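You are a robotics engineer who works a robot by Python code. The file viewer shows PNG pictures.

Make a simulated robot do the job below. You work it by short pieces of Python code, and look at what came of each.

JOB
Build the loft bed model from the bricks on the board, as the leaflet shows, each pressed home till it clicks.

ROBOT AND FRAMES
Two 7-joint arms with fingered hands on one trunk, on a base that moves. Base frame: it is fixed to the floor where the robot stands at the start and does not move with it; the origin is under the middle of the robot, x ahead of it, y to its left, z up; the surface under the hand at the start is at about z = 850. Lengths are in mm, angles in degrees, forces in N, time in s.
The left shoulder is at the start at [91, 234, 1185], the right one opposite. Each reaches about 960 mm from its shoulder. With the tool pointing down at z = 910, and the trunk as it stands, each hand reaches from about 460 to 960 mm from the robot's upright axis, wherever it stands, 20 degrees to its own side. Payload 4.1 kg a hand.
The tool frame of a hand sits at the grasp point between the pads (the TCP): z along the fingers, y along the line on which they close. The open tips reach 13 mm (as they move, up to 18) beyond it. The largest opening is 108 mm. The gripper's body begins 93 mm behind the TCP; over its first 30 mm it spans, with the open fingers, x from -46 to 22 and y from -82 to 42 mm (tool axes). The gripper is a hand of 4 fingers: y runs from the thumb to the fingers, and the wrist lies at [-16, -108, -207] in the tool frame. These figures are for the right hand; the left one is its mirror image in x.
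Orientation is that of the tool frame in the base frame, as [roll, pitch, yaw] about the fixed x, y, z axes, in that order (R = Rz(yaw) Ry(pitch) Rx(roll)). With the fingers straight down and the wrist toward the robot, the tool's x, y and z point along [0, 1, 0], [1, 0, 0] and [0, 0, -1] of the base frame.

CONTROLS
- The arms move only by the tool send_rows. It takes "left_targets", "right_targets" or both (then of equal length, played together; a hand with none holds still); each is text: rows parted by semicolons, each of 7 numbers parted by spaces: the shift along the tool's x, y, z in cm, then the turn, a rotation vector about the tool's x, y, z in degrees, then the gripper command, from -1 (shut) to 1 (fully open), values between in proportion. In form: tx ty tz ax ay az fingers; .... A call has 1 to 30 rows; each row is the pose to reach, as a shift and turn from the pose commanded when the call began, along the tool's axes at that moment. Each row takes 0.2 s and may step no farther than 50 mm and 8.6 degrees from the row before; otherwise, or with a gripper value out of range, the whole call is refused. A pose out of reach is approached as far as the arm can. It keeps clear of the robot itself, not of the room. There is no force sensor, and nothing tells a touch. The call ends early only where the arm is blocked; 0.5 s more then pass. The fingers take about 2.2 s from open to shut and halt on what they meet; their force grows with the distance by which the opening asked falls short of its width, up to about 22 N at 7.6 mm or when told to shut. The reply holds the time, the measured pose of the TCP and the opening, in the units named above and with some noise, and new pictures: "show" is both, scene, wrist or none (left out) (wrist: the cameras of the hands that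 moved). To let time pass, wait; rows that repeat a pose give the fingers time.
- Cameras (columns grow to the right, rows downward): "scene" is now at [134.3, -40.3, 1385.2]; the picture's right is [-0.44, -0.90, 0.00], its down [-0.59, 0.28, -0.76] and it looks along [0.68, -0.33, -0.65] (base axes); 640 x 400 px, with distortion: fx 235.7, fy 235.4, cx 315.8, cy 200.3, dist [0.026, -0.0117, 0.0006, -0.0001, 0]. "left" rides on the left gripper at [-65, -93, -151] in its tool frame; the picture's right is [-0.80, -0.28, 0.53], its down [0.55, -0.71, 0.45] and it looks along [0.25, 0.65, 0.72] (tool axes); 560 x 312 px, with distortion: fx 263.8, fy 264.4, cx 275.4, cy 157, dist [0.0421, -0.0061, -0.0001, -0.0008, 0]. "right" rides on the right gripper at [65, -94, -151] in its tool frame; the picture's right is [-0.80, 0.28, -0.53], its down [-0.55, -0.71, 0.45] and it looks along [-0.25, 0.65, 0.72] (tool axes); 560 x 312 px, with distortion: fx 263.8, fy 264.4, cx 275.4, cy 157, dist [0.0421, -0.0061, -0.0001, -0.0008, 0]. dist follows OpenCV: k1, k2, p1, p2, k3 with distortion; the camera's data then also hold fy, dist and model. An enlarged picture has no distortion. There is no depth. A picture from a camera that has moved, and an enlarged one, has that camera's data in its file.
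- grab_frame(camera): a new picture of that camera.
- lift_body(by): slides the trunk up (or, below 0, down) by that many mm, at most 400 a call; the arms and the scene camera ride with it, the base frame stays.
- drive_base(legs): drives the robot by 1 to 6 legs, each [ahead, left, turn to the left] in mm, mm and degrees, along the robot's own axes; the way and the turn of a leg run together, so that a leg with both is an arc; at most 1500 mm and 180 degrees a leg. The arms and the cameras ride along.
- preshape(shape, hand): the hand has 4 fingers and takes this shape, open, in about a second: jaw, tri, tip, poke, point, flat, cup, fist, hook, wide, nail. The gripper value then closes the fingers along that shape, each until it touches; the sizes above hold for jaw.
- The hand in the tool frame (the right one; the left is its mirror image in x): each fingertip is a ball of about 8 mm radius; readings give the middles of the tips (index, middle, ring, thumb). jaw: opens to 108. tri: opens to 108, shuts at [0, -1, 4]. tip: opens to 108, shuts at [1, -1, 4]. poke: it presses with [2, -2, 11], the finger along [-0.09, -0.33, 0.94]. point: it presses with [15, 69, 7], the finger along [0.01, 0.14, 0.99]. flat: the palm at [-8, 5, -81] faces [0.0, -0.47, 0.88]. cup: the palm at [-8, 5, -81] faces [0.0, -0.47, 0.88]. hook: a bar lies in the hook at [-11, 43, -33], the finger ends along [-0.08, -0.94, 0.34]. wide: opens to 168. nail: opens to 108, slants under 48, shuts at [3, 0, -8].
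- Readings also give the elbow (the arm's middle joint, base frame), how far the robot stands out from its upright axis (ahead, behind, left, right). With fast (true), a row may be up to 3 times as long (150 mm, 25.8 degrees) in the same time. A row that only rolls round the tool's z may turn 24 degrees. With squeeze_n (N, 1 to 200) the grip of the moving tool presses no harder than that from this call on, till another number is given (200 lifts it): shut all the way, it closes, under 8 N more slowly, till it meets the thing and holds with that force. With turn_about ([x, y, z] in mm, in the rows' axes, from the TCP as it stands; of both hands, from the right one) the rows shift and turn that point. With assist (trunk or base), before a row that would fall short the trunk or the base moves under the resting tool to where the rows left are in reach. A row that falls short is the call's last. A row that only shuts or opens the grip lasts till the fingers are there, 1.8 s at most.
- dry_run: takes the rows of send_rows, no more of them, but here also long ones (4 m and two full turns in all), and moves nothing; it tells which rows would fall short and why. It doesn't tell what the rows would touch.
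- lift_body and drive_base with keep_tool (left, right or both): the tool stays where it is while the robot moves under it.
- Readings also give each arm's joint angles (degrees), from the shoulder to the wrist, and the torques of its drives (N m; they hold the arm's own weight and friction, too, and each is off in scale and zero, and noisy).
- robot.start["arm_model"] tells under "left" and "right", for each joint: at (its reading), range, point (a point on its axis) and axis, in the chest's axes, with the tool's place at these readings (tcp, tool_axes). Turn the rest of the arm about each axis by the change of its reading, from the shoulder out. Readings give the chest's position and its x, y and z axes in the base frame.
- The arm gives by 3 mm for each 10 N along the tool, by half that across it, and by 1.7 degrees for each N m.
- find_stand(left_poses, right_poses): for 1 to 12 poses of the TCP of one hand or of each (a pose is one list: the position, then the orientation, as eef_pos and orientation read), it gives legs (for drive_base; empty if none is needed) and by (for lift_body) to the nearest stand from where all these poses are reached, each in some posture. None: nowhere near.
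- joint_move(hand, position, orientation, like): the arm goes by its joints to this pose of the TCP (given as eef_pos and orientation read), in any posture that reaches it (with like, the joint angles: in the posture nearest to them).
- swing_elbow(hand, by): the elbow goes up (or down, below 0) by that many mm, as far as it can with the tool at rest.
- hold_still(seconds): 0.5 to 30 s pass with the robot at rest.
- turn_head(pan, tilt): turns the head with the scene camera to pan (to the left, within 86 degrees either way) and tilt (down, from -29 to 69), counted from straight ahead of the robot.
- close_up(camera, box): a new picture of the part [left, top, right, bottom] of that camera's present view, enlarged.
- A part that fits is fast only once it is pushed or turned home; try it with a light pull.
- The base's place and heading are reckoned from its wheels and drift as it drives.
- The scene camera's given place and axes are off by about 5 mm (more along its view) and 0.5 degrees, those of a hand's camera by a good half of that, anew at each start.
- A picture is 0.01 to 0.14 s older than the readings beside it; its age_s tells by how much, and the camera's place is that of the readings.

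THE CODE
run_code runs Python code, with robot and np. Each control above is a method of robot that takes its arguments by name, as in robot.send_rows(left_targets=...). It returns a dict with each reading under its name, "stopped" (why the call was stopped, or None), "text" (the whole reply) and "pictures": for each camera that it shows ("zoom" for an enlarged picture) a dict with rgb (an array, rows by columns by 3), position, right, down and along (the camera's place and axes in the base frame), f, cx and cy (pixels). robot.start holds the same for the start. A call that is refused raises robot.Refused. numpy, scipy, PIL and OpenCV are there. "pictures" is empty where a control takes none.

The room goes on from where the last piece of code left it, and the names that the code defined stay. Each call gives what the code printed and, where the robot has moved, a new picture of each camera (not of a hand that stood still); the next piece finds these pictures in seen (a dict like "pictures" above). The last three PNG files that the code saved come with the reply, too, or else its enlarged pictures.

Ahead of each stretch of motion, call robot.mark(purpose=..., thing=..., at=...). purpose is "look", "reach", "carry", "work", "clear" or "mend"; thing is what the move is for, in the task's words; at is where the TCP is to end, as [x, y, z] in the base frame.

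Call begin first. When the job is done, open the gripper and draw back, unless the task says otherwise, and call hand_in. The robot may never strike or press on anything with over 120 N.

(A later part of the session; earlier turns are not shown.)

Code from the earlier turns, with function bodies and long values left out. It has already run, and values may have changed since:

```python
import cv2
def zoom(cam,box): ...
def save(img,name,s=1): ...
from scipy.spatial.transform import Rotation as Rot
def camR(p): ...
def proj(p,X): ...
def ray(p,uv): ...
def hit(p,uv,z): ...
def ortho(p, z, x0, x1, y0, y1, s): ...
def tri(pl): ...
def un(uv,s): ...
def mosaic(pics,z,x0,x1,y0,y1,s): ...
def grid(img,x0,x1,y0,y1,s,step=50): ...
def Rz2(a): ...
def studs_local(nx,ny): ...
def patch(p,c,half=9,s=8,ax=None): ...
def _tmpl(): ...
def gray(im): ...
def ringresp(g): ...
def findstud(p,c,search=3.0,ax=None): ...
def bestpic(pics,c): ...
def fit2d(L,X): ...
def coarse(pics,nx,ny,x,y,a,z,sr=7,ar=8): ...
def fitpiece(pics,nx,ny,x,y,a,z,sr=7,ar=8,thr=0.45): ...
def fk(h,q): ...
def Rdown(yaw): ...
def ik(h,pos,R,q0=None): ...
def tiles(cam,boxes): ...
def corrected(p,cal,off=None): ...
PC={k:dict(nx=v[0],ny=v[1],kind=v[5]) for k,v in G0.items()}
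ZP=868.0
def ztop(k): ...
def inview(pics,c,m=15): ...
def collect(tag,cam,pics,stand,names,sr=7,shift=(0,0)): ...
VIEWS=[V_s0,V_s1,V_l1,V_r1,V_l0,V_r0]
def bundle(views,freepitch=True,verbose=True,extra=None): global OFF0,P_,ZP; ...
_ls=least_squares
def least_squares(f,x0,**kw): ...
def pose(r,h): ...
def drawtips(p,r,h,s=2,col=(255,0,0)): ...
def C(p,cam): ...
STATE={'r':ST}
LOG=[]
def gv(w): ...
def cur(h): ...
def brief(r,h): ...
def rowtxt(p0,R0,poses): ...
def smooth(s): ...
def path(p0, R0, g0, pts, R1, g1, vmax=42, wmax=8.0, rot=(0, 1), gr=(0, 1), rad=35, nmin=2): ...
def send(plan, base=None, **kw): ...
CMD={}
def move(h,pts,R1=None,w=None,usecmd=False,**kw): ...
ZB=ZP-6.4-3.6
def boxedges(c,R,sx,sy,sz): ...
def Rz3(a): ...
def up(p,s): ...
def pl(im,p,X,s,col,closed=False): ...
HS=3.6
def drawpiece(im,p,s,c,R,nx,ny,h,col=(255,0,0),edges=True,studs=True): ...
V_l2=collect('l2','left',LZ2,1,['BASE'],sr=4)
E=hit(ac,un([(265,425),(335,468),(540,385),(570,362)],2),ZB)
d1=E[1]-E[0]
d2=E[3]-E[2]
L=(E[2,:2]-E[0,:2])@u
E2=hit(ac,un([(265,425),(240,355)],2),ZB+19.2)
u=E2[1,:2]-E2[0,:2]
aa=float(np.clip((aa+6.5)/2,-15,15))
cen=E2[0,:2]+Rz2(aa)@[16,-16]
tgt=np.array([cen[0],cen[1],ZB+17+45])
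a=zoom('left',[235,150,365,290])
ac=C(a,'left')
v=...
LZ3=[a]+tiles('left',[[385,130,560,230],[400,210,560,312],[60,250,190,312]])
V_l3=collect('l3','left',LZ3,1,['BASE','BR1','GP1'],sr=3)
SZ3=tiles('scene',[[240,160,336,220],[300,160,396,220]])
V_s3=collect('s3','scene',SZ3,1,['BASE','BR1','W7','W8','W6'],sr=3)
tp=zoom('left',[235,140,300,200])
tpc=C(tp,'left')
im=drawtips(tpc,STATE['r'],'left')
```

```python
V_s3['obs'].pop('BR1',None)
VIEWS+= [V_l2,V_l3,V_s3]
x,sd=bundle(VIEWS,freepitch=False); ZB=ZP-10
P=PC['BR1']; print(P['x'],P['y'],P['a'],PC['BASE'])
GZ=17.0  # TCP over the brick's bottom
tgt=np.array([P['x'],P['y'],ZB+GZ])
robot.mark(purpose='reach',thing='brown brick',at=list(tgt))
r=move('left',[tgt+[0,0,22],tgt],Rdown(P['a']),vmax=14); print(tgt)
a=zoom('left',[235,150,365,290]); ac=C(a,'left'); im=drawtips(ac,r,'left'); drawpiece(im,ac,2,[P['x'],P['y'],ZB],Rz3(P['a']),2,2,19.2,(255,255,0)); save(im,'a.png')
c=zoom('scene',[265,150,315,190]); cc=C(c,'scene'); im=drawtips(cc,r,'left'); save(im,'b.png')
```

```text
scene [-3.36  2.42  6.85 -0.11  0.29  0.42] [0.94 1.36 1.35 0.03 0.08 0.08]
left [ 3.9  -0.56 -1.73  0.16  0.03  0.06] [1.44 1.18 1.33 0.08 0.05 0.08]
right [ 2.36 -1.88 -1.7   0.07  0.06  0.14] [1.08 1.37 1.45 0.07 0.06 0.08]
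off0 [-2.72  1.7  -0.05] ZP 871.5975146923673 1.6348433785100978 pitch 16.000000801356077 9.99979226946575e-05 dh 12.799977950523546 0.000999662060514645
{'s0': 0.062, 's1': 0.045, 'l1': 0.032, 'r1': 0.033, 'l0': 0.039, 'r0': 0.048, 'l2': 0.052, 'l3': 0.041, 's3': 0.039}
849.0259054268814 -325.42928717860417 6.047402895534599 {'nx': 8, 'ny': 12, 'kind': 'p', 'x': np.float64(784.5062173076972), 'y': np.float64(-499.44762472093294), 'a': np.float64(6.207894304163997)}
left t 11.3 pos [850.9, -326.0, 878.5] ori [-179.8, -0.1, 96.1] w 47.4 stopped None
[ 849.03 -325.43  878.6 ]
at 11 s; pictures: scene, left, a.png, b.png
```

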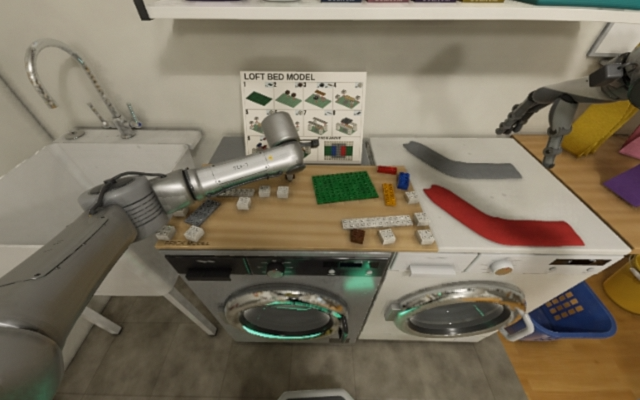

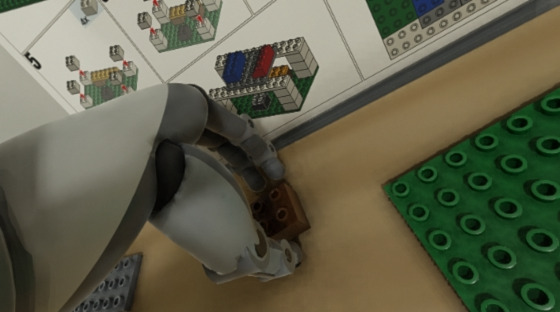

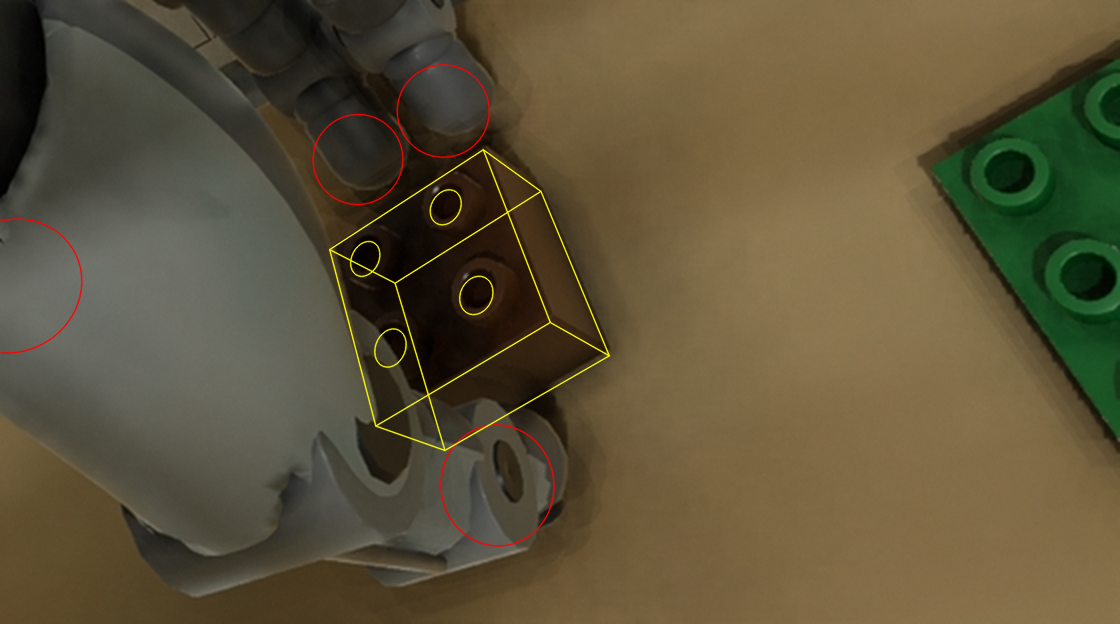

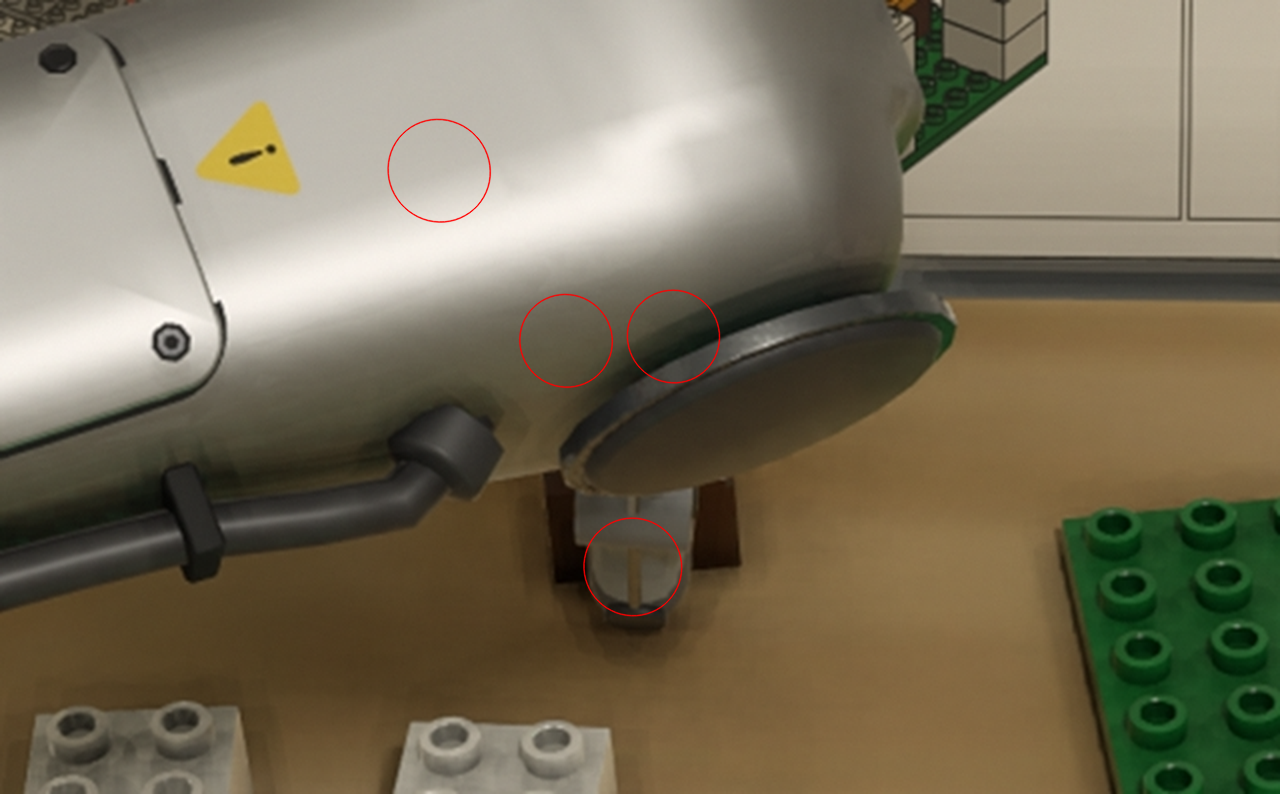

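```python
CMD['left']=(np.array([850.2,-325.3,878.2]),CMD['left'][1])
def grip(h,g,**kw):
    p,R=CMD[h]; return send({h:[(p,R,g)]},base={h:(p,R)},**kw)
r=grip('left',-1); print(r['left_fingertips'])
HB={'left':[245,165,335,265],'right':[216,165,306,265]}
a=zoom('left',HB['left']); ac=C(a,'left')
f=fitpiece([ac],2,2,P['x'],P['y'],P['a'],ZP+12.8,sr=4,ar=6,thr=0.3); print({k:v for k,v in f.items() if k!='obs'},[(o[0],o[2]) for o in f['obs']])
im=up(ac,2); im=(255*(im/255.)**0.55).astype(np.uint8); drawpiece(im,ac,2,[f['x'],f['y'],ZB],Rz3(f['a']),2,2,19.2,(255,255,0)); save(im,'a.png')
```

```text
left t 12.6 pos [851.8, -326.6, 881.4] ori [-180.0, -0.1, 96.0] w 15.2 stopped None
[[-9.6, 17.4, 5.5], [8.5, 18.3, 4.9], [27.0, -7.0, -60.3], [1.2, -20.0, 4.2]]
{'x': np.float64(851.939231247902), 'y': np.float64(-326.8068806748285), 'a': np.float64(5.436241395550233), 'z': np.float64(884.3975146923673), 'n': 3, 'rms': np.float64(0.1070300128849486), 'nx': 2, 'ny': 2, 'sc': np.float64(0.5636214315891266)} [(0, 0.5684006810188293), (2, 0.6407758593559265), (3, 0.4816877543926239)]
at 13 s; pictures: scene, left, a.png
```

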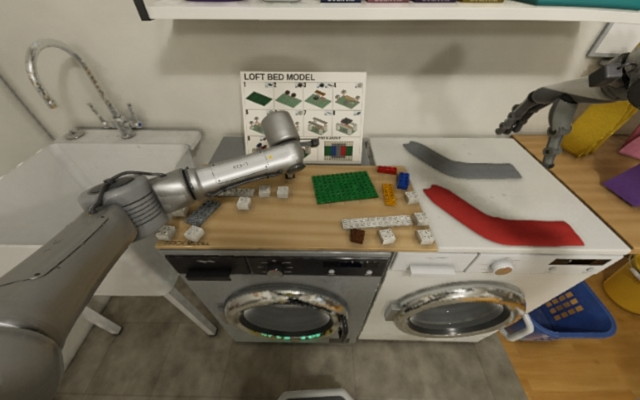

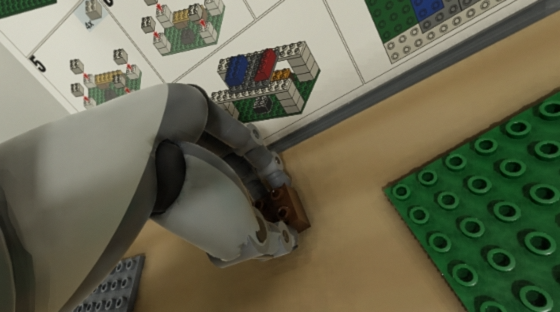

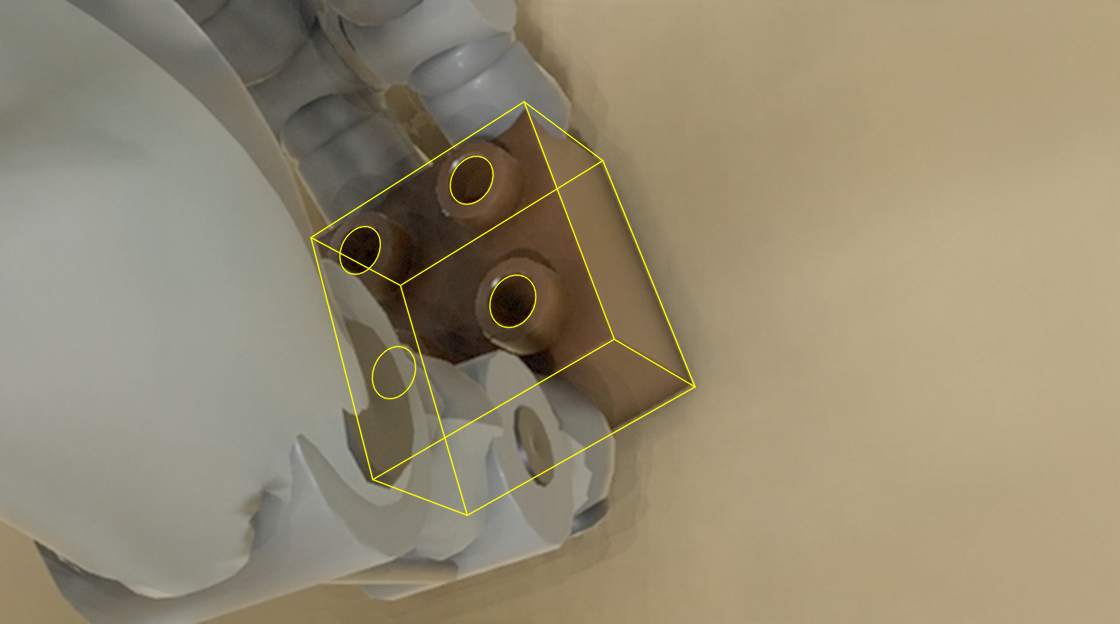

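```python
c=zoom('scene',[485,95,585,175]); save(drawtips(C(c,'scene'),STATE['r'],'right'),'a.png')
c=zoom('scene',[272,160,308,185]); cc=C(c,'scene'); im=drawtips(cc,r,'left'); drawpiece(im,cc,2,[f['x'],f['y'],ZB],Rz3(f['a']),2,2,19.2,(255,255,0)); save(im,'b.png')
b=zoom('left',[250,160,310,220]); bc=C(b,'left'); im=drawtips(bc,r,'left'); im=(255*(im/255.)**0.55).astype(np.uint8); save(im,'c.png')
print(r['text'])
```

```text
clock: 12.6
left_eef_pos: [851.8, -326.6, 881.4]
left_orientation: [-180.0, -0.1, 96.0]
left_grip_width: 15.2
left_shape: tri
left_fingertips: [[-9.6, 17.4, 5.5], [8.5, 18.3, 4.9], [27.0, -7.0, -60.3], [1.2, -20.0, 4.2]]
left_joint angles: [65.9, 29.0, -64.6, 84.7, 35.5, -79.2, 74.4]
left_joint torques: [21.2, 5.99, 5.31, 2.73, -0.42, -0.16, -0.57]
left_elbow: [523.7, -56.3, 1057.0]
right_eef_pos: [620.3, -820.4, 1110.7]
right_orientation: [-180.0, 0.0, 89.9]
right_grip_width: 107.8
right_shape: jaw
right_fingertips: [[9.0, 61.3, 3.6], [-10.0, 61.7, 3.5], [-27.9, 62.0, 0.1], [-6.4, -61.6, 2.2]]
right_joint angles: [27.6, 73.0, 7.2, 127.3, 71.6, -99.0, 40.7]
right_joint torques: [14.74, 13.73, 8.04, 0.84, -1.17, 0.84, 0.05]
right_elbow: [284.7, -977.4, 1095.9]
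left joints allow a turn about the tool's z of: [100.0, -80.0]
trunk travel left (down, up): [-675.0, 265.0]
robot x, y, heading: [80.5, -382.9, -0.1]
stands out: [829.0, 289.0, 397.0, 679.0]
chest position: [84.9, -383.0, 1167.8]
chest axes: [[1.0, -0.0012, -0.0036], [0.0012, 1.0, 0.0017], [0.0036, -0.0017, 1.0]]
head pan, tilt: [-3.0, 45.1]
at 13 s; pictures: a.png, b.png, c.png
```

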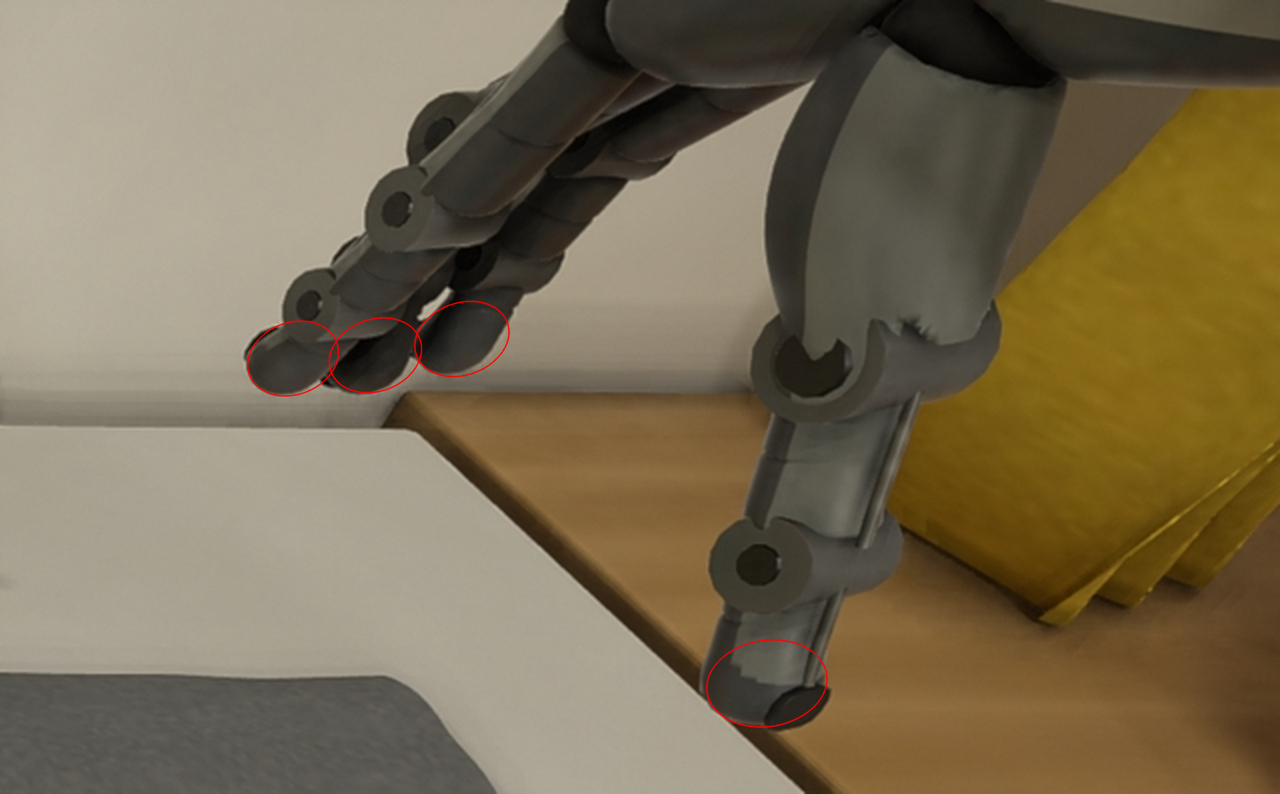

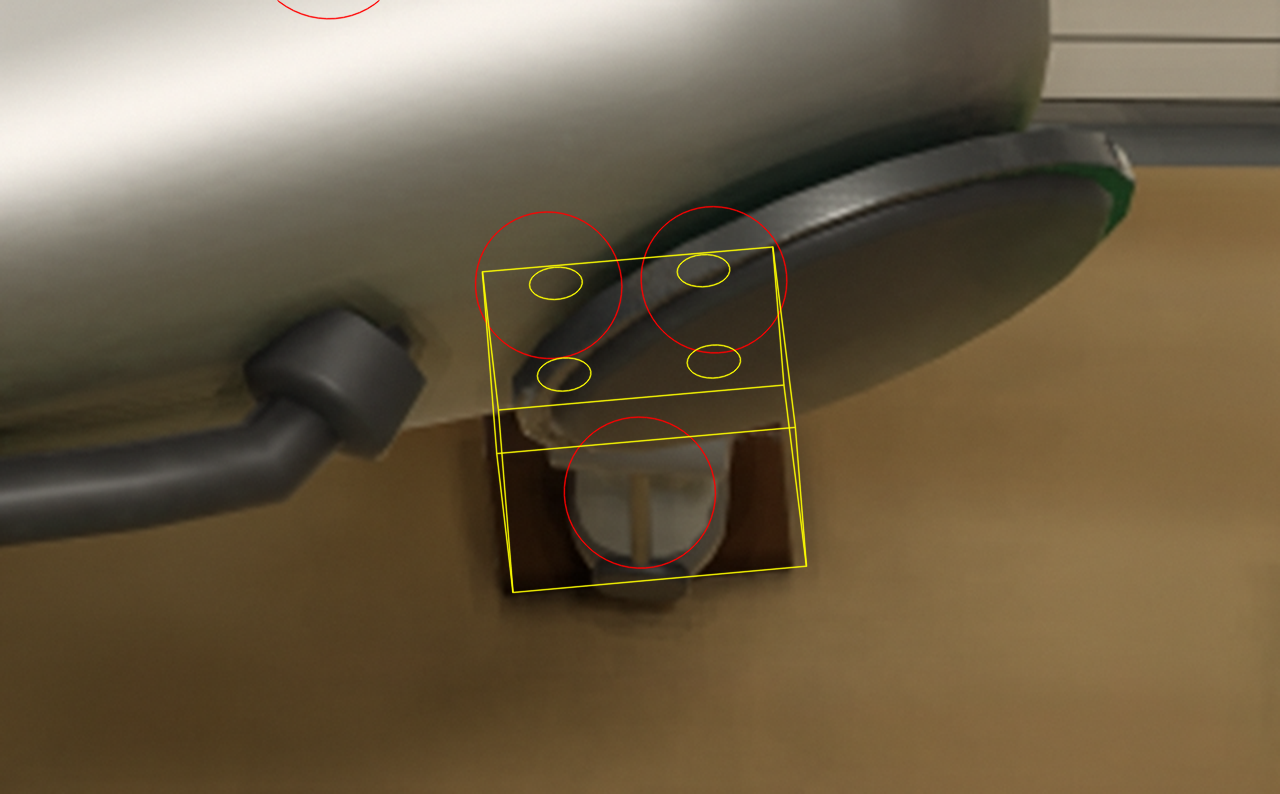

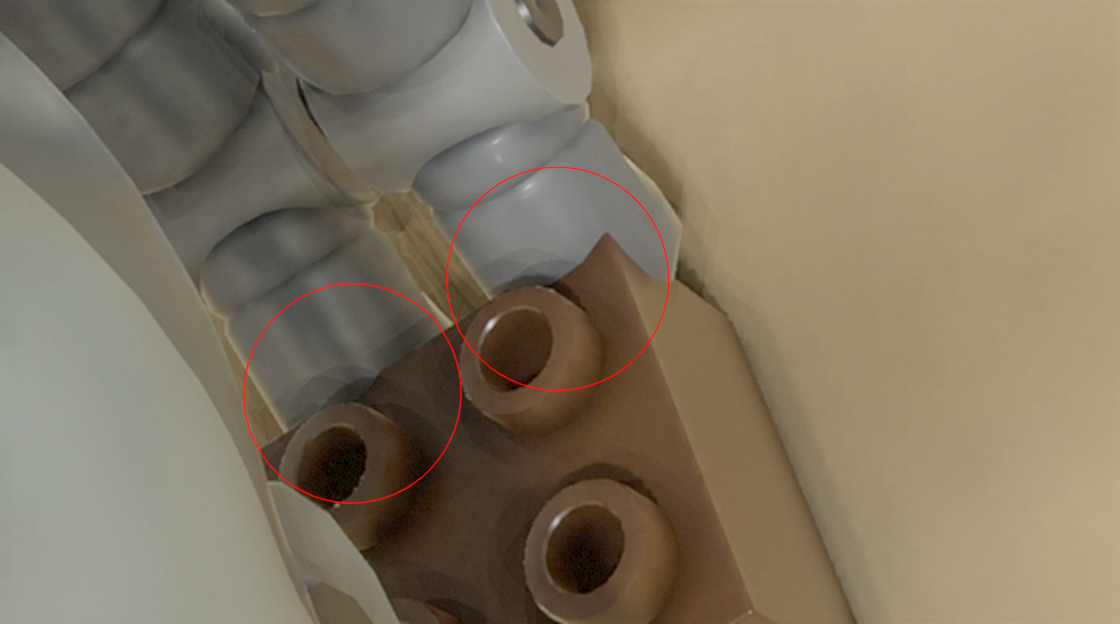

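```python
def cell(i,j):
    B=PC['BASE']; return np.array([B['x'],B['y']])+Rz2(B['a'])@[(j-3.5)*16,(5.5-i)*16]
xy=cell(3.5,5.5); tgt=np.r_[xy,ZP+8+22]; p0,R0=CMD['left']
robot.mark(purpose='carry',thing='brown brick',at=[xy[0],xy[1],ZP-3.6+20])
r=move('left',[np.r_[p0[:2],925],np.r_[xy,925],tgt],Rdown(PC['BASE']['a']),usecmd=True,vmax=30); print(tgt,r['left_fingertips'])
a=zoom('left',HB['left']); ac=C(a,'left'); im=up(ac,2); im=(255*(im/255.)**0.55).astype(np.uint8); save(im,'a.png')
c=zoom('scene',[305,160,355,195]); save(c['rgb'],'b.png',1.5)
d=zoom('right',[0,0,120,70]); save(d['rgb'],'c.png',1.5)
```

```text
left t 15.1 pos [813.9, -465.7, 902.4] ori [179.9, 0.2, 96.2] w 13.6 stopped None
[ 812.86 -464.17  901.6 ] [[-10.5, 16.8, 5.2], [8.1, 16.9, 5.0], [27.0, -5.2, -70.6], [1.2, -18.7, 4.2]]
at 15 s; pictures: scene, left, a.png, b.png, c.png
```

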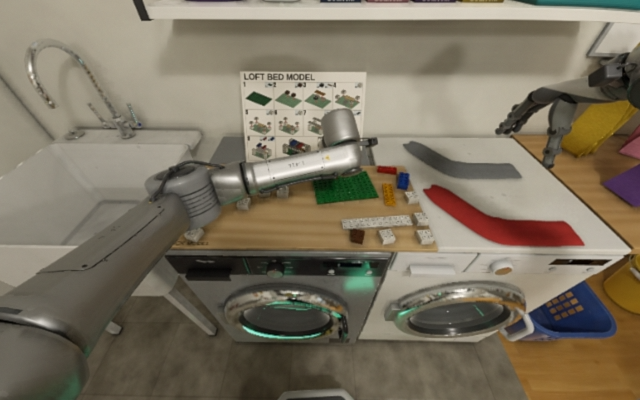

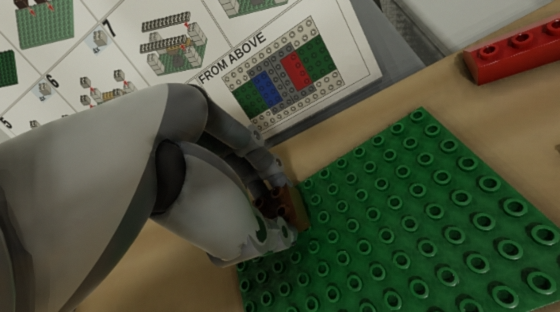

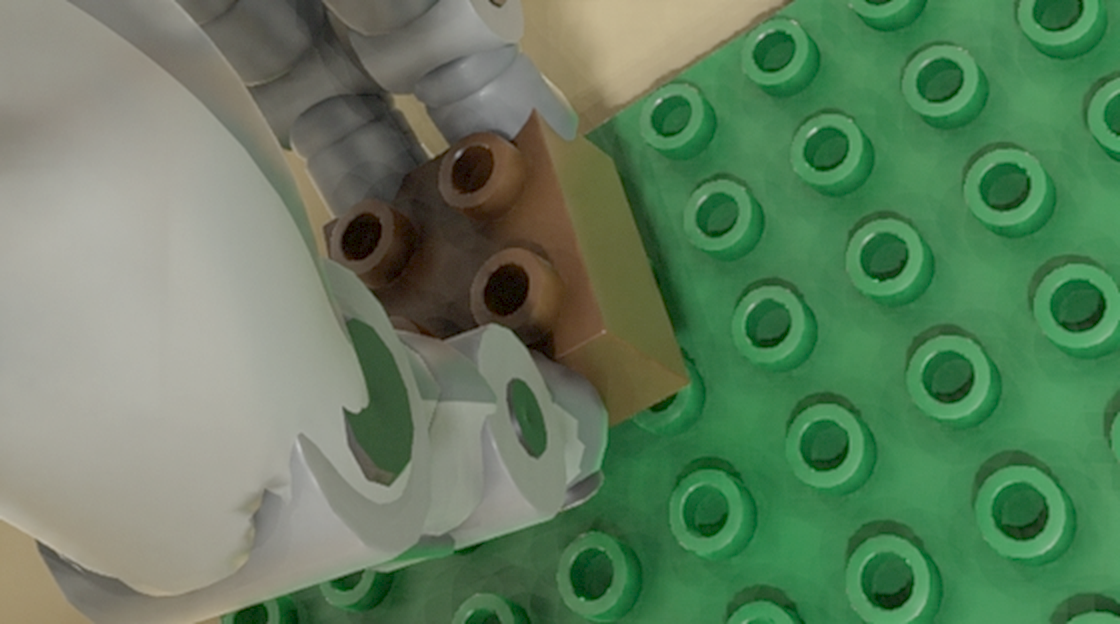

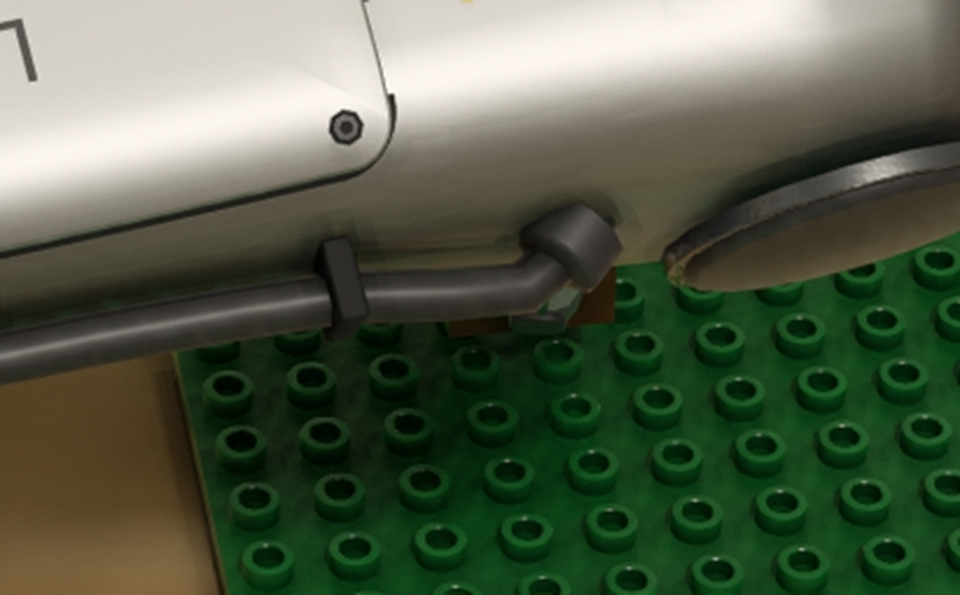

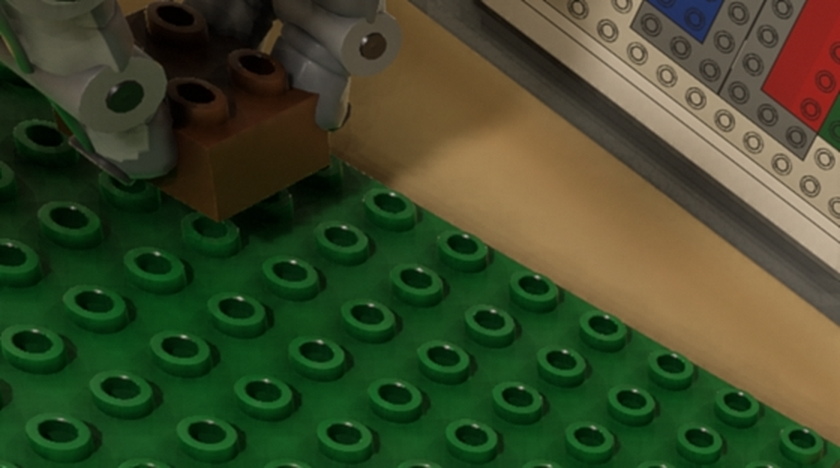

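```python
from scipy.ndimage import map_coordinates
from matplotlib.path import Path as MPath
```

```text
Traceback (most recent call last):
  File "code31", line 3, in <module>
    from matplotlib.path import Path as MPath
ModuleNotFoundError: No module named 'matplotlib'
at 15 s; pictures: none, as the robot has not moved
```

```python
from scipy.ndimage import map_coordinates
RIN=2.85
def model(nx,ny,h,studs=None,slope=False):
    # returns points, tangents, normals of the two faces, kind ; origin: middle of the bottom
    sx,sy=nx*8-0.1,ny*8-0.1; pts=[]
    def seg(a,b,n1,n2,kind=0):
        a,b=np.array(a,float),np.array(b,float); L=np.linalg.norm(b-a); n=max(2,int(L/1.2))
        for t in np.linspace(min(0.3,1.0/L),1-min(0.3,1.0/L),n): pts.append(np.r_[a+(b-a)*t,(b-a)/L,n1,n2,kind])
    X,Y,Z=np.eye(3)
    if not slope:
        for s in(-1,1):
            for z,nz in((0,-Z),(h,Z)):
                seg([s*sx,-sy,z],[s*sx,sy,z],s*X,nz); seg([-sx,s*sy,z],[sx,s*sy,z],s*Y,nz)
            for t in(-1,1): seg([s*sx,t*sy,0],[s*sx,t*sy,h],s*X,t*Y)
    else: # nx long; studs on the -y row, slope toward +y
        ns=np.array([0,1,1])/np.sqrt(2)
        for s in(-1,1):
            seg([s*sx,-sy,0],[s*sx,sy,0],s*X,-Z); seg([-sx,s*sy,0],[sx,s*sy,0],s*Y,-Z); seg([s*sx,-sy,h],[s*sx,0,h],s*X,Z)
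            seg([s*sx,-sy,0],[s*sx,-sy,h],s*X,-Y)
        seg([-sx,-sy,h],[sx,-sy,h],-Y,Z)
    for l in (studs_local(nx,ny) if studs is None else studs):
        for th in np.linspace(0,2*np.pi,20,endpoint=False):
            pts.append(np.r_[l[0]+RIN*np.cos(th),l[1]+RIN*np.sin(th),h+HS,-np.sin(th),np.cos(th),0,Z,Z,1])
    return np.array(pts)
def prep(p):
    if 'g' not in p:
        g=np.log(p['rgb'].astype(np.float32)+10); p['g']=cv2.GaussianBlur(g,(0,0),0.9)
    return p['g']
def edgefit(pics,M,c,R,masks=None,prior=(5,5,5,4,4,6),ranges=(2.0,1.2,0.7,0.5,0.4),hb=19.2):
    c0,R0=np.array(c,float),R.copy(); x=np.zeros(6); pv=np.array([0,0,hb*0.7])
    def P(x,L): return (L-pv)@(R0@Rot.from_rotvec(np.radians(x[3:])).as_matrix()).T+c0+R0@pv+x[:3]
    for rg in ranges:
        Rc=R0@Rot.from_rotvec(np.radians(x[3:])).as_matrix(); data=[]
        for pi,p in enumerate(pics):
            W=P(x,M[:,:3]); v=p['position']-W; dist=np.linalg.norm(v,axis=1); v/=dist[:,None]
            f1=((M[:,6:9]@Rc.T)*v).sum(1); f2=((M[:,9:12]@Rc.T)*v).sum(1); vis=(f1>0.05)|(f2>0.05)
            uv=proj(p,W); tu=proj(p,W+0.1*M[:,3:6]@Rc.T)-uv; tu/=np.linalg.norm(tu,axis=1)[:,None]+1e-9; nu=np.c_[tu[:,1],-tu[:,0]]
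            h,w=p['rgb'].shape[:2]; vis&=(uv[:,0]>6)&(uv[:,0]<w-6)&(uv[:,1]>6)&(uv[:,1]<h-6)
            if masks and masks[pi] is not None: vis&=~masks[pi](p,W)
            idx=np.where(vis)[0]
            if len(idx)==0: continue
            ppm=p['f']/((W[idx]-p['position'])@p['along']); s=np.linspace(-1,1,41)*rg
            S=uv[idx,None]+nu[idx,None]*(s[None,:]*ppm[:,None])[...,None]; g=prep(p); d=nu[idx,None]*0.8
            G=np.stack([map_coordinates(g[...,k],[(S+d)[...,1],(S+d)[...,0]],order=1,mode='nearest')-map_coordinates(g[...,k],[(S-d)[...,1],(S-d)[...,0]],order=1,mode='nearest') for k in range(3)],-1)
            mag=np.linalg.norm(G,axis=-1)
            ring=M[idx,12]==1
            if ring.any():
                outw=proj(p,W[idx]+0.1*np.c_[M[idx,4],-M[idx,3],0*M[idx,3]]@Rc.T)-uv[idx]; sg=np.sign((outw*nu[idx]).sum(1))
                mag[ring]=np.maximum(0,G[ring].mean(-1)*sg[ring,None])*1.7
            k=(mag*np.exp(-0.5*(s/rg/0.9)**2)).argmax(1); m=mag[np.arange(len(k)),k]; ok=(k>0)&(k<40)&(m>0.04)
            data.append((p,idx[ok],S[np.arange(len(k)),k][ok],nu[idx][ok],ppm[ok],np.minimum(1,m[ok]/0.15)))
        def f(x):
            out=[]
            for p,idx,q,nu,ppm,w in data:
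                e=((proj(p,P(x,M[idx,:3]))-q)*nu).sum(1)/ppm; sc=max(0.08,rg*0.2)
                out.append(w*np.sign(e)*np.sqrt(np.log1p((e/sc)**2))*0.6*sc/0.1)
            return np.concatenate(out+[x/np.array(prior)])
        s_=_ls(f,x,max_nfev=25,diff_step=None); x=s_.x
    Rc=R0@Rot.from_rotvec(np.radians(x[3:])).as_matrix(); cc=P(x,np.zeros((1,3)))[0]
    E=np.concatenate([((proj(p,P(x,M[idx,:3]))-q)*nu).sum(1)/ppm for p,idx,q,nu,ppm,w in data])
    sd=np.sqrt(np.diag(np.linalg.inv(s_.jac.T@s_.jac)))
    return dict(c=cc,R=Rc,n=len(E),inl=int((abs(E)<0.15).sum()),sd=sd,data=data)
def eul(R): return Rot.from_matrix(R).as_euler('xyz',degrees=True)
def capmask(r,h):
    t,R=pose(r,h); tips=np.array(r[h+'_fingertips']); sx=1 if h=='left' else -1
    th=tips[3]; caps=[(th,th+[0,-8,-14],9.5),(th+[0,-8,-14],th+[3*sx,-16,-45],12.5),(th+[3*sx,-16,-45],np.array([5*sx,-55,-95]),18)]
    for k in(0,1): caps.append((tips[k],tips[k]+[0,8,-14],8.5)); caps.append((tips[k]+[0,8,-14],tips[k]+[0,16,-40],9))
    sph=[(t+R@(a+(b-a)*u),rad) for a,b,rad in caps for u in np.linspace(0,1,6)]
    def m(p,W):
        o=p['position']; d=W-o; L=np.linalg.norm(d,axis=1); d=d/L[:,None]; out=np.zeros(len(W),bool)
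        for c,rad in sph:
            s=np.clip(d@(c-o),0,L); out|=np.linalg.norm(o+d*s[:,None]-c,axis=1)<rad
        return out
    return m
def showfit(p,F,nx,ny,h,name,s=2,gam=0.6):
    im=(255*(up(p,s)/255.)**gam).astype(np.uint8); drawpiece(im,p,s,F['c'],F['R'],nx,ny,h,(255,255,0))
    for q,idx,uv,nu,ppm,w in F['data']:
        if q is p:
            for u in uv: cv2.circle(im,tuple(np.round((u+0.5)*s-0.5).astype(int)),1,(255,0,255),-1)
    save(im,name)
t,R=cur('left'); M22=model(2,2,19.2); mk=capmask(STATE['r'],'left')
f=fitpiece([ac],2,2,t[0],t[1],6,t[2]-21+22.8,sr=5,ar=8,thr=0.3); print({k:v for k,v in f.items() if k!='obs'})
c0=np.array([f['x'],f['y'],t[2]-21]); 
FL=edgefit([ac],M22,c0,Rz3(f['a']),[mk]); print('left',FL['c'],eul(FL['R']),FL['n'],FL['inl'],FL['sd']); showfit(ac,FL,2,2,19.2,'a.png')
d=zoom('right',[0,0,75,42]); dc=C(d,'right')
FR=edgefit([dc],M22,FL['c'],FL['R'],[mk]); print('right',FR['c'],eul(FR['R']),FR['n'],FR['inl'],FR['sd']); showfit(dc,FR,2,2,19.2,'b.png')
LZ4=[a]+tiles('left',[[305,100,470,200],[310,200,480,312],[400,130,560,240]])
V_l4=collect('l4','left',LZ4,1,['BASE'],sr=2)
V_r4=collect('r4','right',[d]+tiles('right',[[0,20,150,105]]),1,['BASE'],sr=2)
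```

```text
{'x': np.float64(815.0364165443541), 'y': np.float64(-464.7624979764852), 'a': np.float64(3.6180343858643536), 'z': np.float64(904.1999999999999), 'n': 3, 'rms': np.float64(0.24152312863536352), 'nx': 2, 'ny': 2, 'sc': np.float64(0.5422927538553873)}
left [ 813.   -466.22  883.23] [-1.26  2.74  3.8 ] 157 149 [0.15 0.11 0.26 0.13 0.22 0.13]
right [ 812.85 -466.66  885.16] [-1.69  2.6   3.91] 143 131 [0.46 0.44 0.59 0.15 0.2  0.15]
l4 BASE [-0.81 -0.72 -0.11 49.    0.2   0.79]
r4 BASE [ 0.38 -0.05  0.03 55.    0.06  0.75]
at 15 s; pictures: a.png, b.png
```

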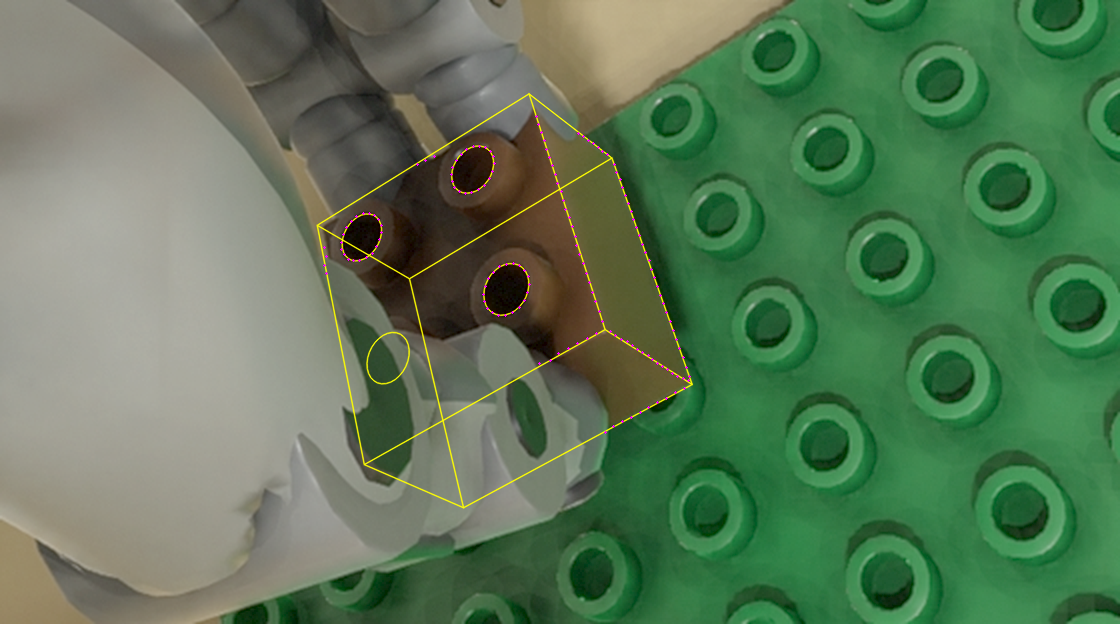

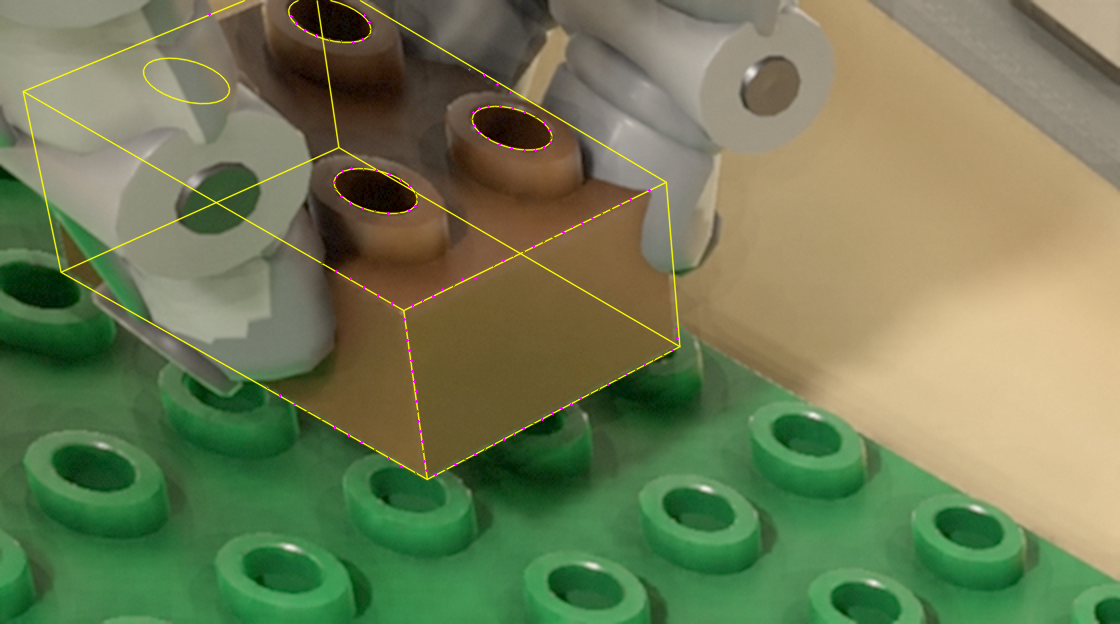

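```python
def T4(c,R): T=np.eye(4); T[:3,:3]=R; T[:3,3]=c; return T
def baseT(): B=PC['BASE']; return T4([B['x'],B['y'],ZP-HS],Rz3(B['a']))   # origin: middle of the plate's top face
def local(i,j,z): return np.array([(j-3.5)*16,(5.5-i)*16,z])
TOP={(i,j):0.0 for i in range(12) for j in range(8)}   # height of the top face over each cell
def fitbase(pics,mask=None,T0=None,search=2.5,verbose=False,prior=(3,3,3,0.5,0.5,1.0),only=None):
    T=baseT() if T0 is None else T0.copy(); T00=T.copy()
    for it,sr in enumerate((search,1.2)):
        obs=[]
        for (i,j),z in TOP.items():
            if z is None or (only and (i,j) not in only): continue
            l=local(i,j,z+HS); c=T[:3,:3]@l+T[:3,3]; p=bestpic(pics,c)
            if p is None or not inview([p],c,12): continue
            if mask is not None and mask(p,c[None]+np.array([[0,0,0],[4,0,0],[-4,0,0],[0,4,0],[0,-4,0]])).any(): continue
            f=findstud(p,c,sr)
            if f and f[1]>0.55: obs.append((l,f[2],p))
        if len(obs)<3: return None
        cm=np.mean([o[0] for o in obs],0)
        def mk_(x): 
            R=T00[:3,:3]@Rot.from_rotvec(np.radians(x[3:])).as_matrix(); return T4(T00[:3,3]+T00[:3,:3]@cm-R@cm+x[:3],R)
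        grp={}
        for l,uv,p in obs: grp.setdefault(id(p),[p,[],[]]); grp[id(p)][1].append(l); grp[id(p)][2].append(uv)
        def res(x):
            Tx=mk_(x); out=[]
            for p,L,UV in grp.values():
                W=np.array(L)@Tx[:3,:3].T+Tx[:3,3]; out.append(((proj(p,W)-np.array(UV))*((W-p['position'])@p['along']/p['f'])[:,None]).ravel())
            return np.concatenate(out)
        def f(x):
            e=res(x); return np.r_[np.sign(e)*np.sqrt(np.log1p((e/0.15)**2))*2,x/np.array(prior)]
        s=_ls(f,np.zeros(6)+1e-3); T=mk_(s.x)
    e=res(s.x)
    if verbose: print(' base n',len(obs),'med',np.median(abs(e)).round(3),'shift',s.x.round(2))
    return T
def relpose(Tb,F):
    T=np.linalg.inv(Tb)@T4(F['c'],F['R']); return T
LC=[C(p,'left') for p in LZ4]; Tb=fitbase(LC,mk,verbose=True); T=relpose(Tb,FL); print('left rel',T[:3,3]-local(3.5,5.5,0),eul(T[:3,:3]))
RC=[dc,C(zoom('right',[0,20,150,105]),'right')]; Tb2=fitbase(RC,mk,verbose=True); T=relpose(Tb2,FR); print('right rel',T[:3,3]-local(3.5,5.5,0),eul(T[:3,:3]))
```

```text
base n 49 med 0.012 shift [-0.57 -0.72 -0.75  0.05  0.03 -0.1 ]
left rel [ 0.44 -1.35 15.94] [-1.3   2.71 -2.31]
 base n 55 med 0.012 shift [ 0.27 -0.15  0.19 -0.04 -0.07 -0.  ]
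right rel [-0.51 -2.3  16.98] [-1.66  2.67 -2.29]
at 15 s; pictures: 095_zoom.png
```

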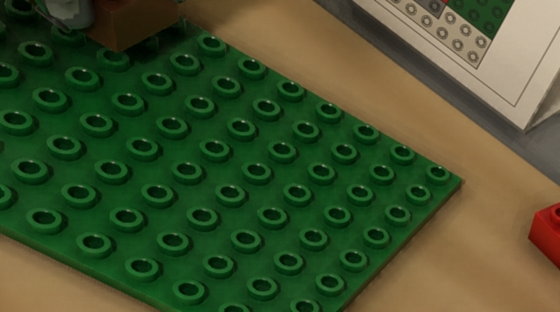

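```python
def align(p,Tb):
    D=baseT()@np.linalg.inv(Tb); q=dict(p); q['position']=D[:3,:3]@p['position']+D[:3,3]
    for k in('right','down','along'): q[k]=D[:3,:3]@p[k]
    return q
qa,qd=align(ac,Tb),align(dc,Tb2)
D=baseT()@np.linalg.inv(Tb); Tq=D@T4(FL['c'],FL['R'])
FJ=edgefit([qa,qd],M22,Tq[:3,3],Tq[:3,:3],[mk,mk],ranges=(0.6,0.4,0.4))
T=relpose(baseT(),FJ); print('joint',T[:3,3]-local(3.5,5.5,0),eul(T[:3,:3]),FJ['inl'],FJ['n'])
def fsz(x):
    R=FJ['R']@Rot.from_rotvec(np.radians(x[3:6])).as_matrix(); out=[]
    for p,idx,q,nu,ppm,w in FJ['data']:
        L=M22[idx,:3].copy(); ring=M22[idx,12]==1
        L[~ring,:2]*=x[6]/15.9; L[~ring,2]*=x[7]/19.2
        cc=np.sign(L[ring,:2])*8; L[ring,:2]=cc+(L[ring,:2]-cc)*x[9]/RIN; L[ring,2]=x[7]+x[8]
        out.append(w*((proj(p,L@R.T+FJ['c']+x[:3])-q)*nu).sum(1)/ppm)
    return np.concatenate(out)
s=_ls(fsz,np.r_[np.zeros(6),15.9,19.2,HS,RIN],loss='cauchy',f_scale=0.05); print(s.x, np.median(abs(s.fun)))
```

```text
joint [ 0.64 -1.32 15.6 ] [-1.56  2.72 -2.28] 273 294
[-0.07 -0.13 -0.16  0.1  -0.22 -0.07 15.7  19.37  3.84  2.86] 0.03542117725599707
at 15 s; pictures: none, as the robot has not moved
```

```python
HS=3.8; GAP=0.22
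_model=model
def model(nx,ny,h,studs=None,slope=False):
    M=_model(nx,ny,h,studs,slope); e=M[:,12]==0
    M[e,0]*=(nx*8-GAP)/(nx*8-0.1); M[e,1]*=(ny*8-GAP)/(ny*8-0.1); return M
M22=model(2,2,19.2); ZB=ZP-HS-6.4
HELD={}
def handT(h): return T4(*cur(h))
HELD['left']=dict(T=np.linalg.inv(handT('left'))@T4(FL['c'],FL['R']),M=M22,dims=(2,2,19.2))
BASEBOX={'left':[[305,100,470,200],[310,200,480,312]],'right':[[81,100,246,200],[71,200,241,312]]}
def measure(h,ij,z0,rot=0,box=None,show='a.png',bb=None,ranges=(1.5,1.0,0.6,0.4,0.4),search=2.5):
    H=HELD[h]; r=STATE['r']; mk=capmask(r,h)
    boxes=box or [HB[h]]; ps=[C(zoom(h,b),h) for b in boxes]
    T0=handT(h)@H['T']; F=edgefit(ps,H['M'],T0[:3,3],T0[:3,:3],[mk]*len(ps),ranges=ranges,hb=H['dims'][2])
    Tp=T4(F['c'],F['R']); Tn=np.linalg.inv(handT(h))@Tp; slip=Tn[:3,3]-H['T'][:3,3]; H['T']=Tn
    Tb=fitbase(ps+[C(zoom(h,b),h) for b in (bb or BASEBOX[h])],mk,verbose=True,search=search)
    Td=Tb@T4(local(*ij,z0),Rz3(rot)); E=np.linalg.inv(Tb@T4(local(*ij,z0),np.eye(3)))@Tp
    err=np.r_[E[:3,3],eul(E[:3,:3]@Rz3(-rot))]
    print(' off',err[:3].round(2),'tilt/yaw',err[3:].round(2),'inl',F['inl'],'/',F['n'],'slip',slip.round(2),'inhand',Tn[:3,3].round(1),'lag',(cur(h)[0]-CMD[h][0]).round(1),'w',r[h+'_grip_width'])
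    if show: showfit(ps[0],F,*H['dims'],show)
    H.update(Tp=Tp,Td=Td,err=err,Tb=Tb,F=F,ps=ps); return err
def aim(h,dz):
    H=HELD[h]; Td=H['Td'].copy(); Td[2,3]+=dz
    Tc=Td@np.linalg.inv(H['Tp'])@T4(*CMD[h]); return Tc[:3,3],Tc[:3,:3]
e=measure('left',(3.5,5.5),0,show=None)
p,R=aim('left',HS+2); print(p,eul(R))
r=move('left',[p],R,usecmd=True,vmax=6,wmax=2)
e=measure('left',(3.5,5.5),0)
```

```text
base n 43 med 0.013 shift [-0.56 -0.72 -0.73  0.04  0.04 -0.1 ]
 off [ 0.37 -1.51 16.24] tilt/yaw [-1.33  2.26 -2.48] inl 145 / 159 slip [-0.16 -0.08 -0.1 ] inhand [-0.5 -1.1 19.1] lag [ 1.  -1.5  0.8] w 13.6
[ 811.55 -463.2   891.19] [177.68  -1.23  98.68]
left t 16.0 pos [812.2, -463.6, 891.6] ori [177.6, -1.2, 98.7] w 13.5 stopped None
 base n 39 med 0.015 shift [ 0.4  -1.33 -0.32 -0.04 -0.04 -0.05]
 off [1.96 3.25 0.91] tilt/yaw [ 0.42  0.47 -2.64] inl 54 / 94 slip [1.13 3.   4.3 ] inhand [ 0.6  1.9 23.4] lag [ 0.6 -0.4  0.4] w 13.5
at 16 s; pictures: scene, left, a.png
```

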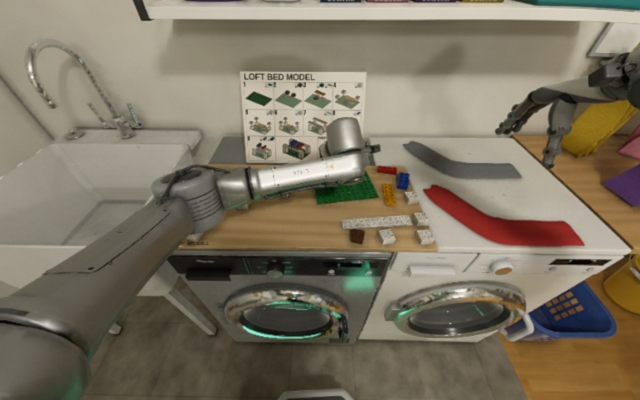

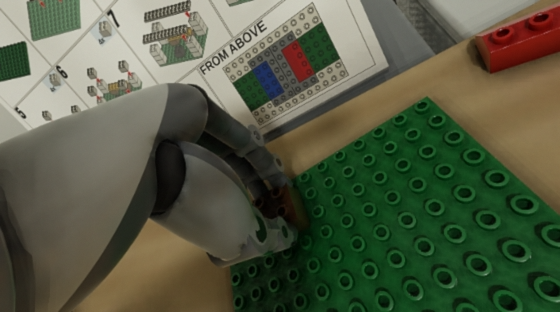

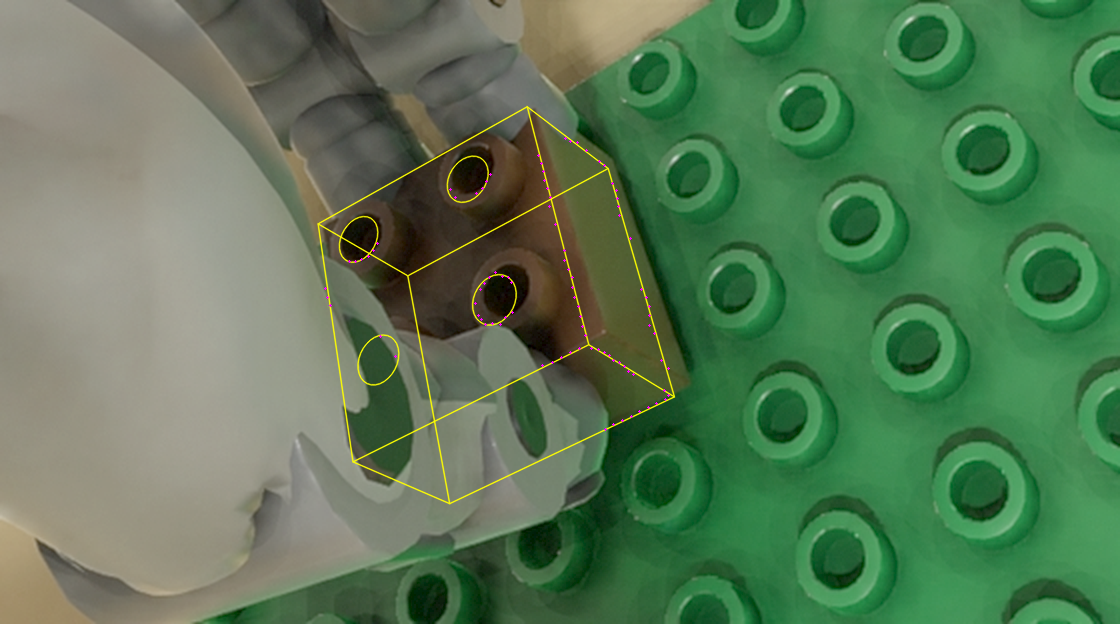

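```python
H=HELD['left']; H['T']=np.linalg.inv(T4(*pose(LOG[-2],'left')))@T4(FL['c'],FL['R'])
T0=handT('left')@H['T']; p=H['ps'][0]
im=(255*(up(p,2)/255.)**0.6).astype(np.uint8); drawpiece(im,p,2,T0[:3,3],T0[:3,:3],2,2,19.2,(255,255,0)); save(im,'a.png')
print(np.linalg.inv(handT('left'))@T4(p['raw']['position'],camR(p['raw']).T)); print(np.linalg.inv(T4(*pose(LOG[-2],'left')))@T4(ac['raw']['position'],camR(ac['raw']).T))
mk=capmask(STATE['r'],'left')
for rg in [(1.5,),(1.0,),(0.6,),(0.6,0.4,0.4)]:
    F=edgefit([p],M22,T0[:3,3],T0[:3,:3],[mk],ranges=rg); print(rg,F['c']-T0[:3,3],eul(F['R']),F['inl'],F['n'])
```

```text
[[  -0.8     0.55    0.25  -67.  ]
 [  -0.28   -0.71    0.65  -93.46]
 [   0.53    0.45    0.72 -149.58]
 [   0.      0.      0.      1.  ]]
[[  -0.8     0.55    0.25  -64.51]
 [  -0.28   -0.7     0.65  -94.1 ]
 [   0.53    0.45    0.72 -149.64]
 [   0.      0.      0.      1.  ]]
(1.5,) [ 1.99  1.05 -2.64] [ 0.24 -0.08  5.04] 30 108
(1.0,) [ 1.56  0.63 -1.85] [-0.22 -0.06  5.07] 40 122
(0.6,) [ 1.21  1.06 -1.46] [0.94 0.16 5.76] 48 104
(0.6, 0.4, 0.4) [ 1.64  1.23 -1.86] [ 0.97 -0.07  5.17] 58 85
at 16 s; pictures: a.png
```

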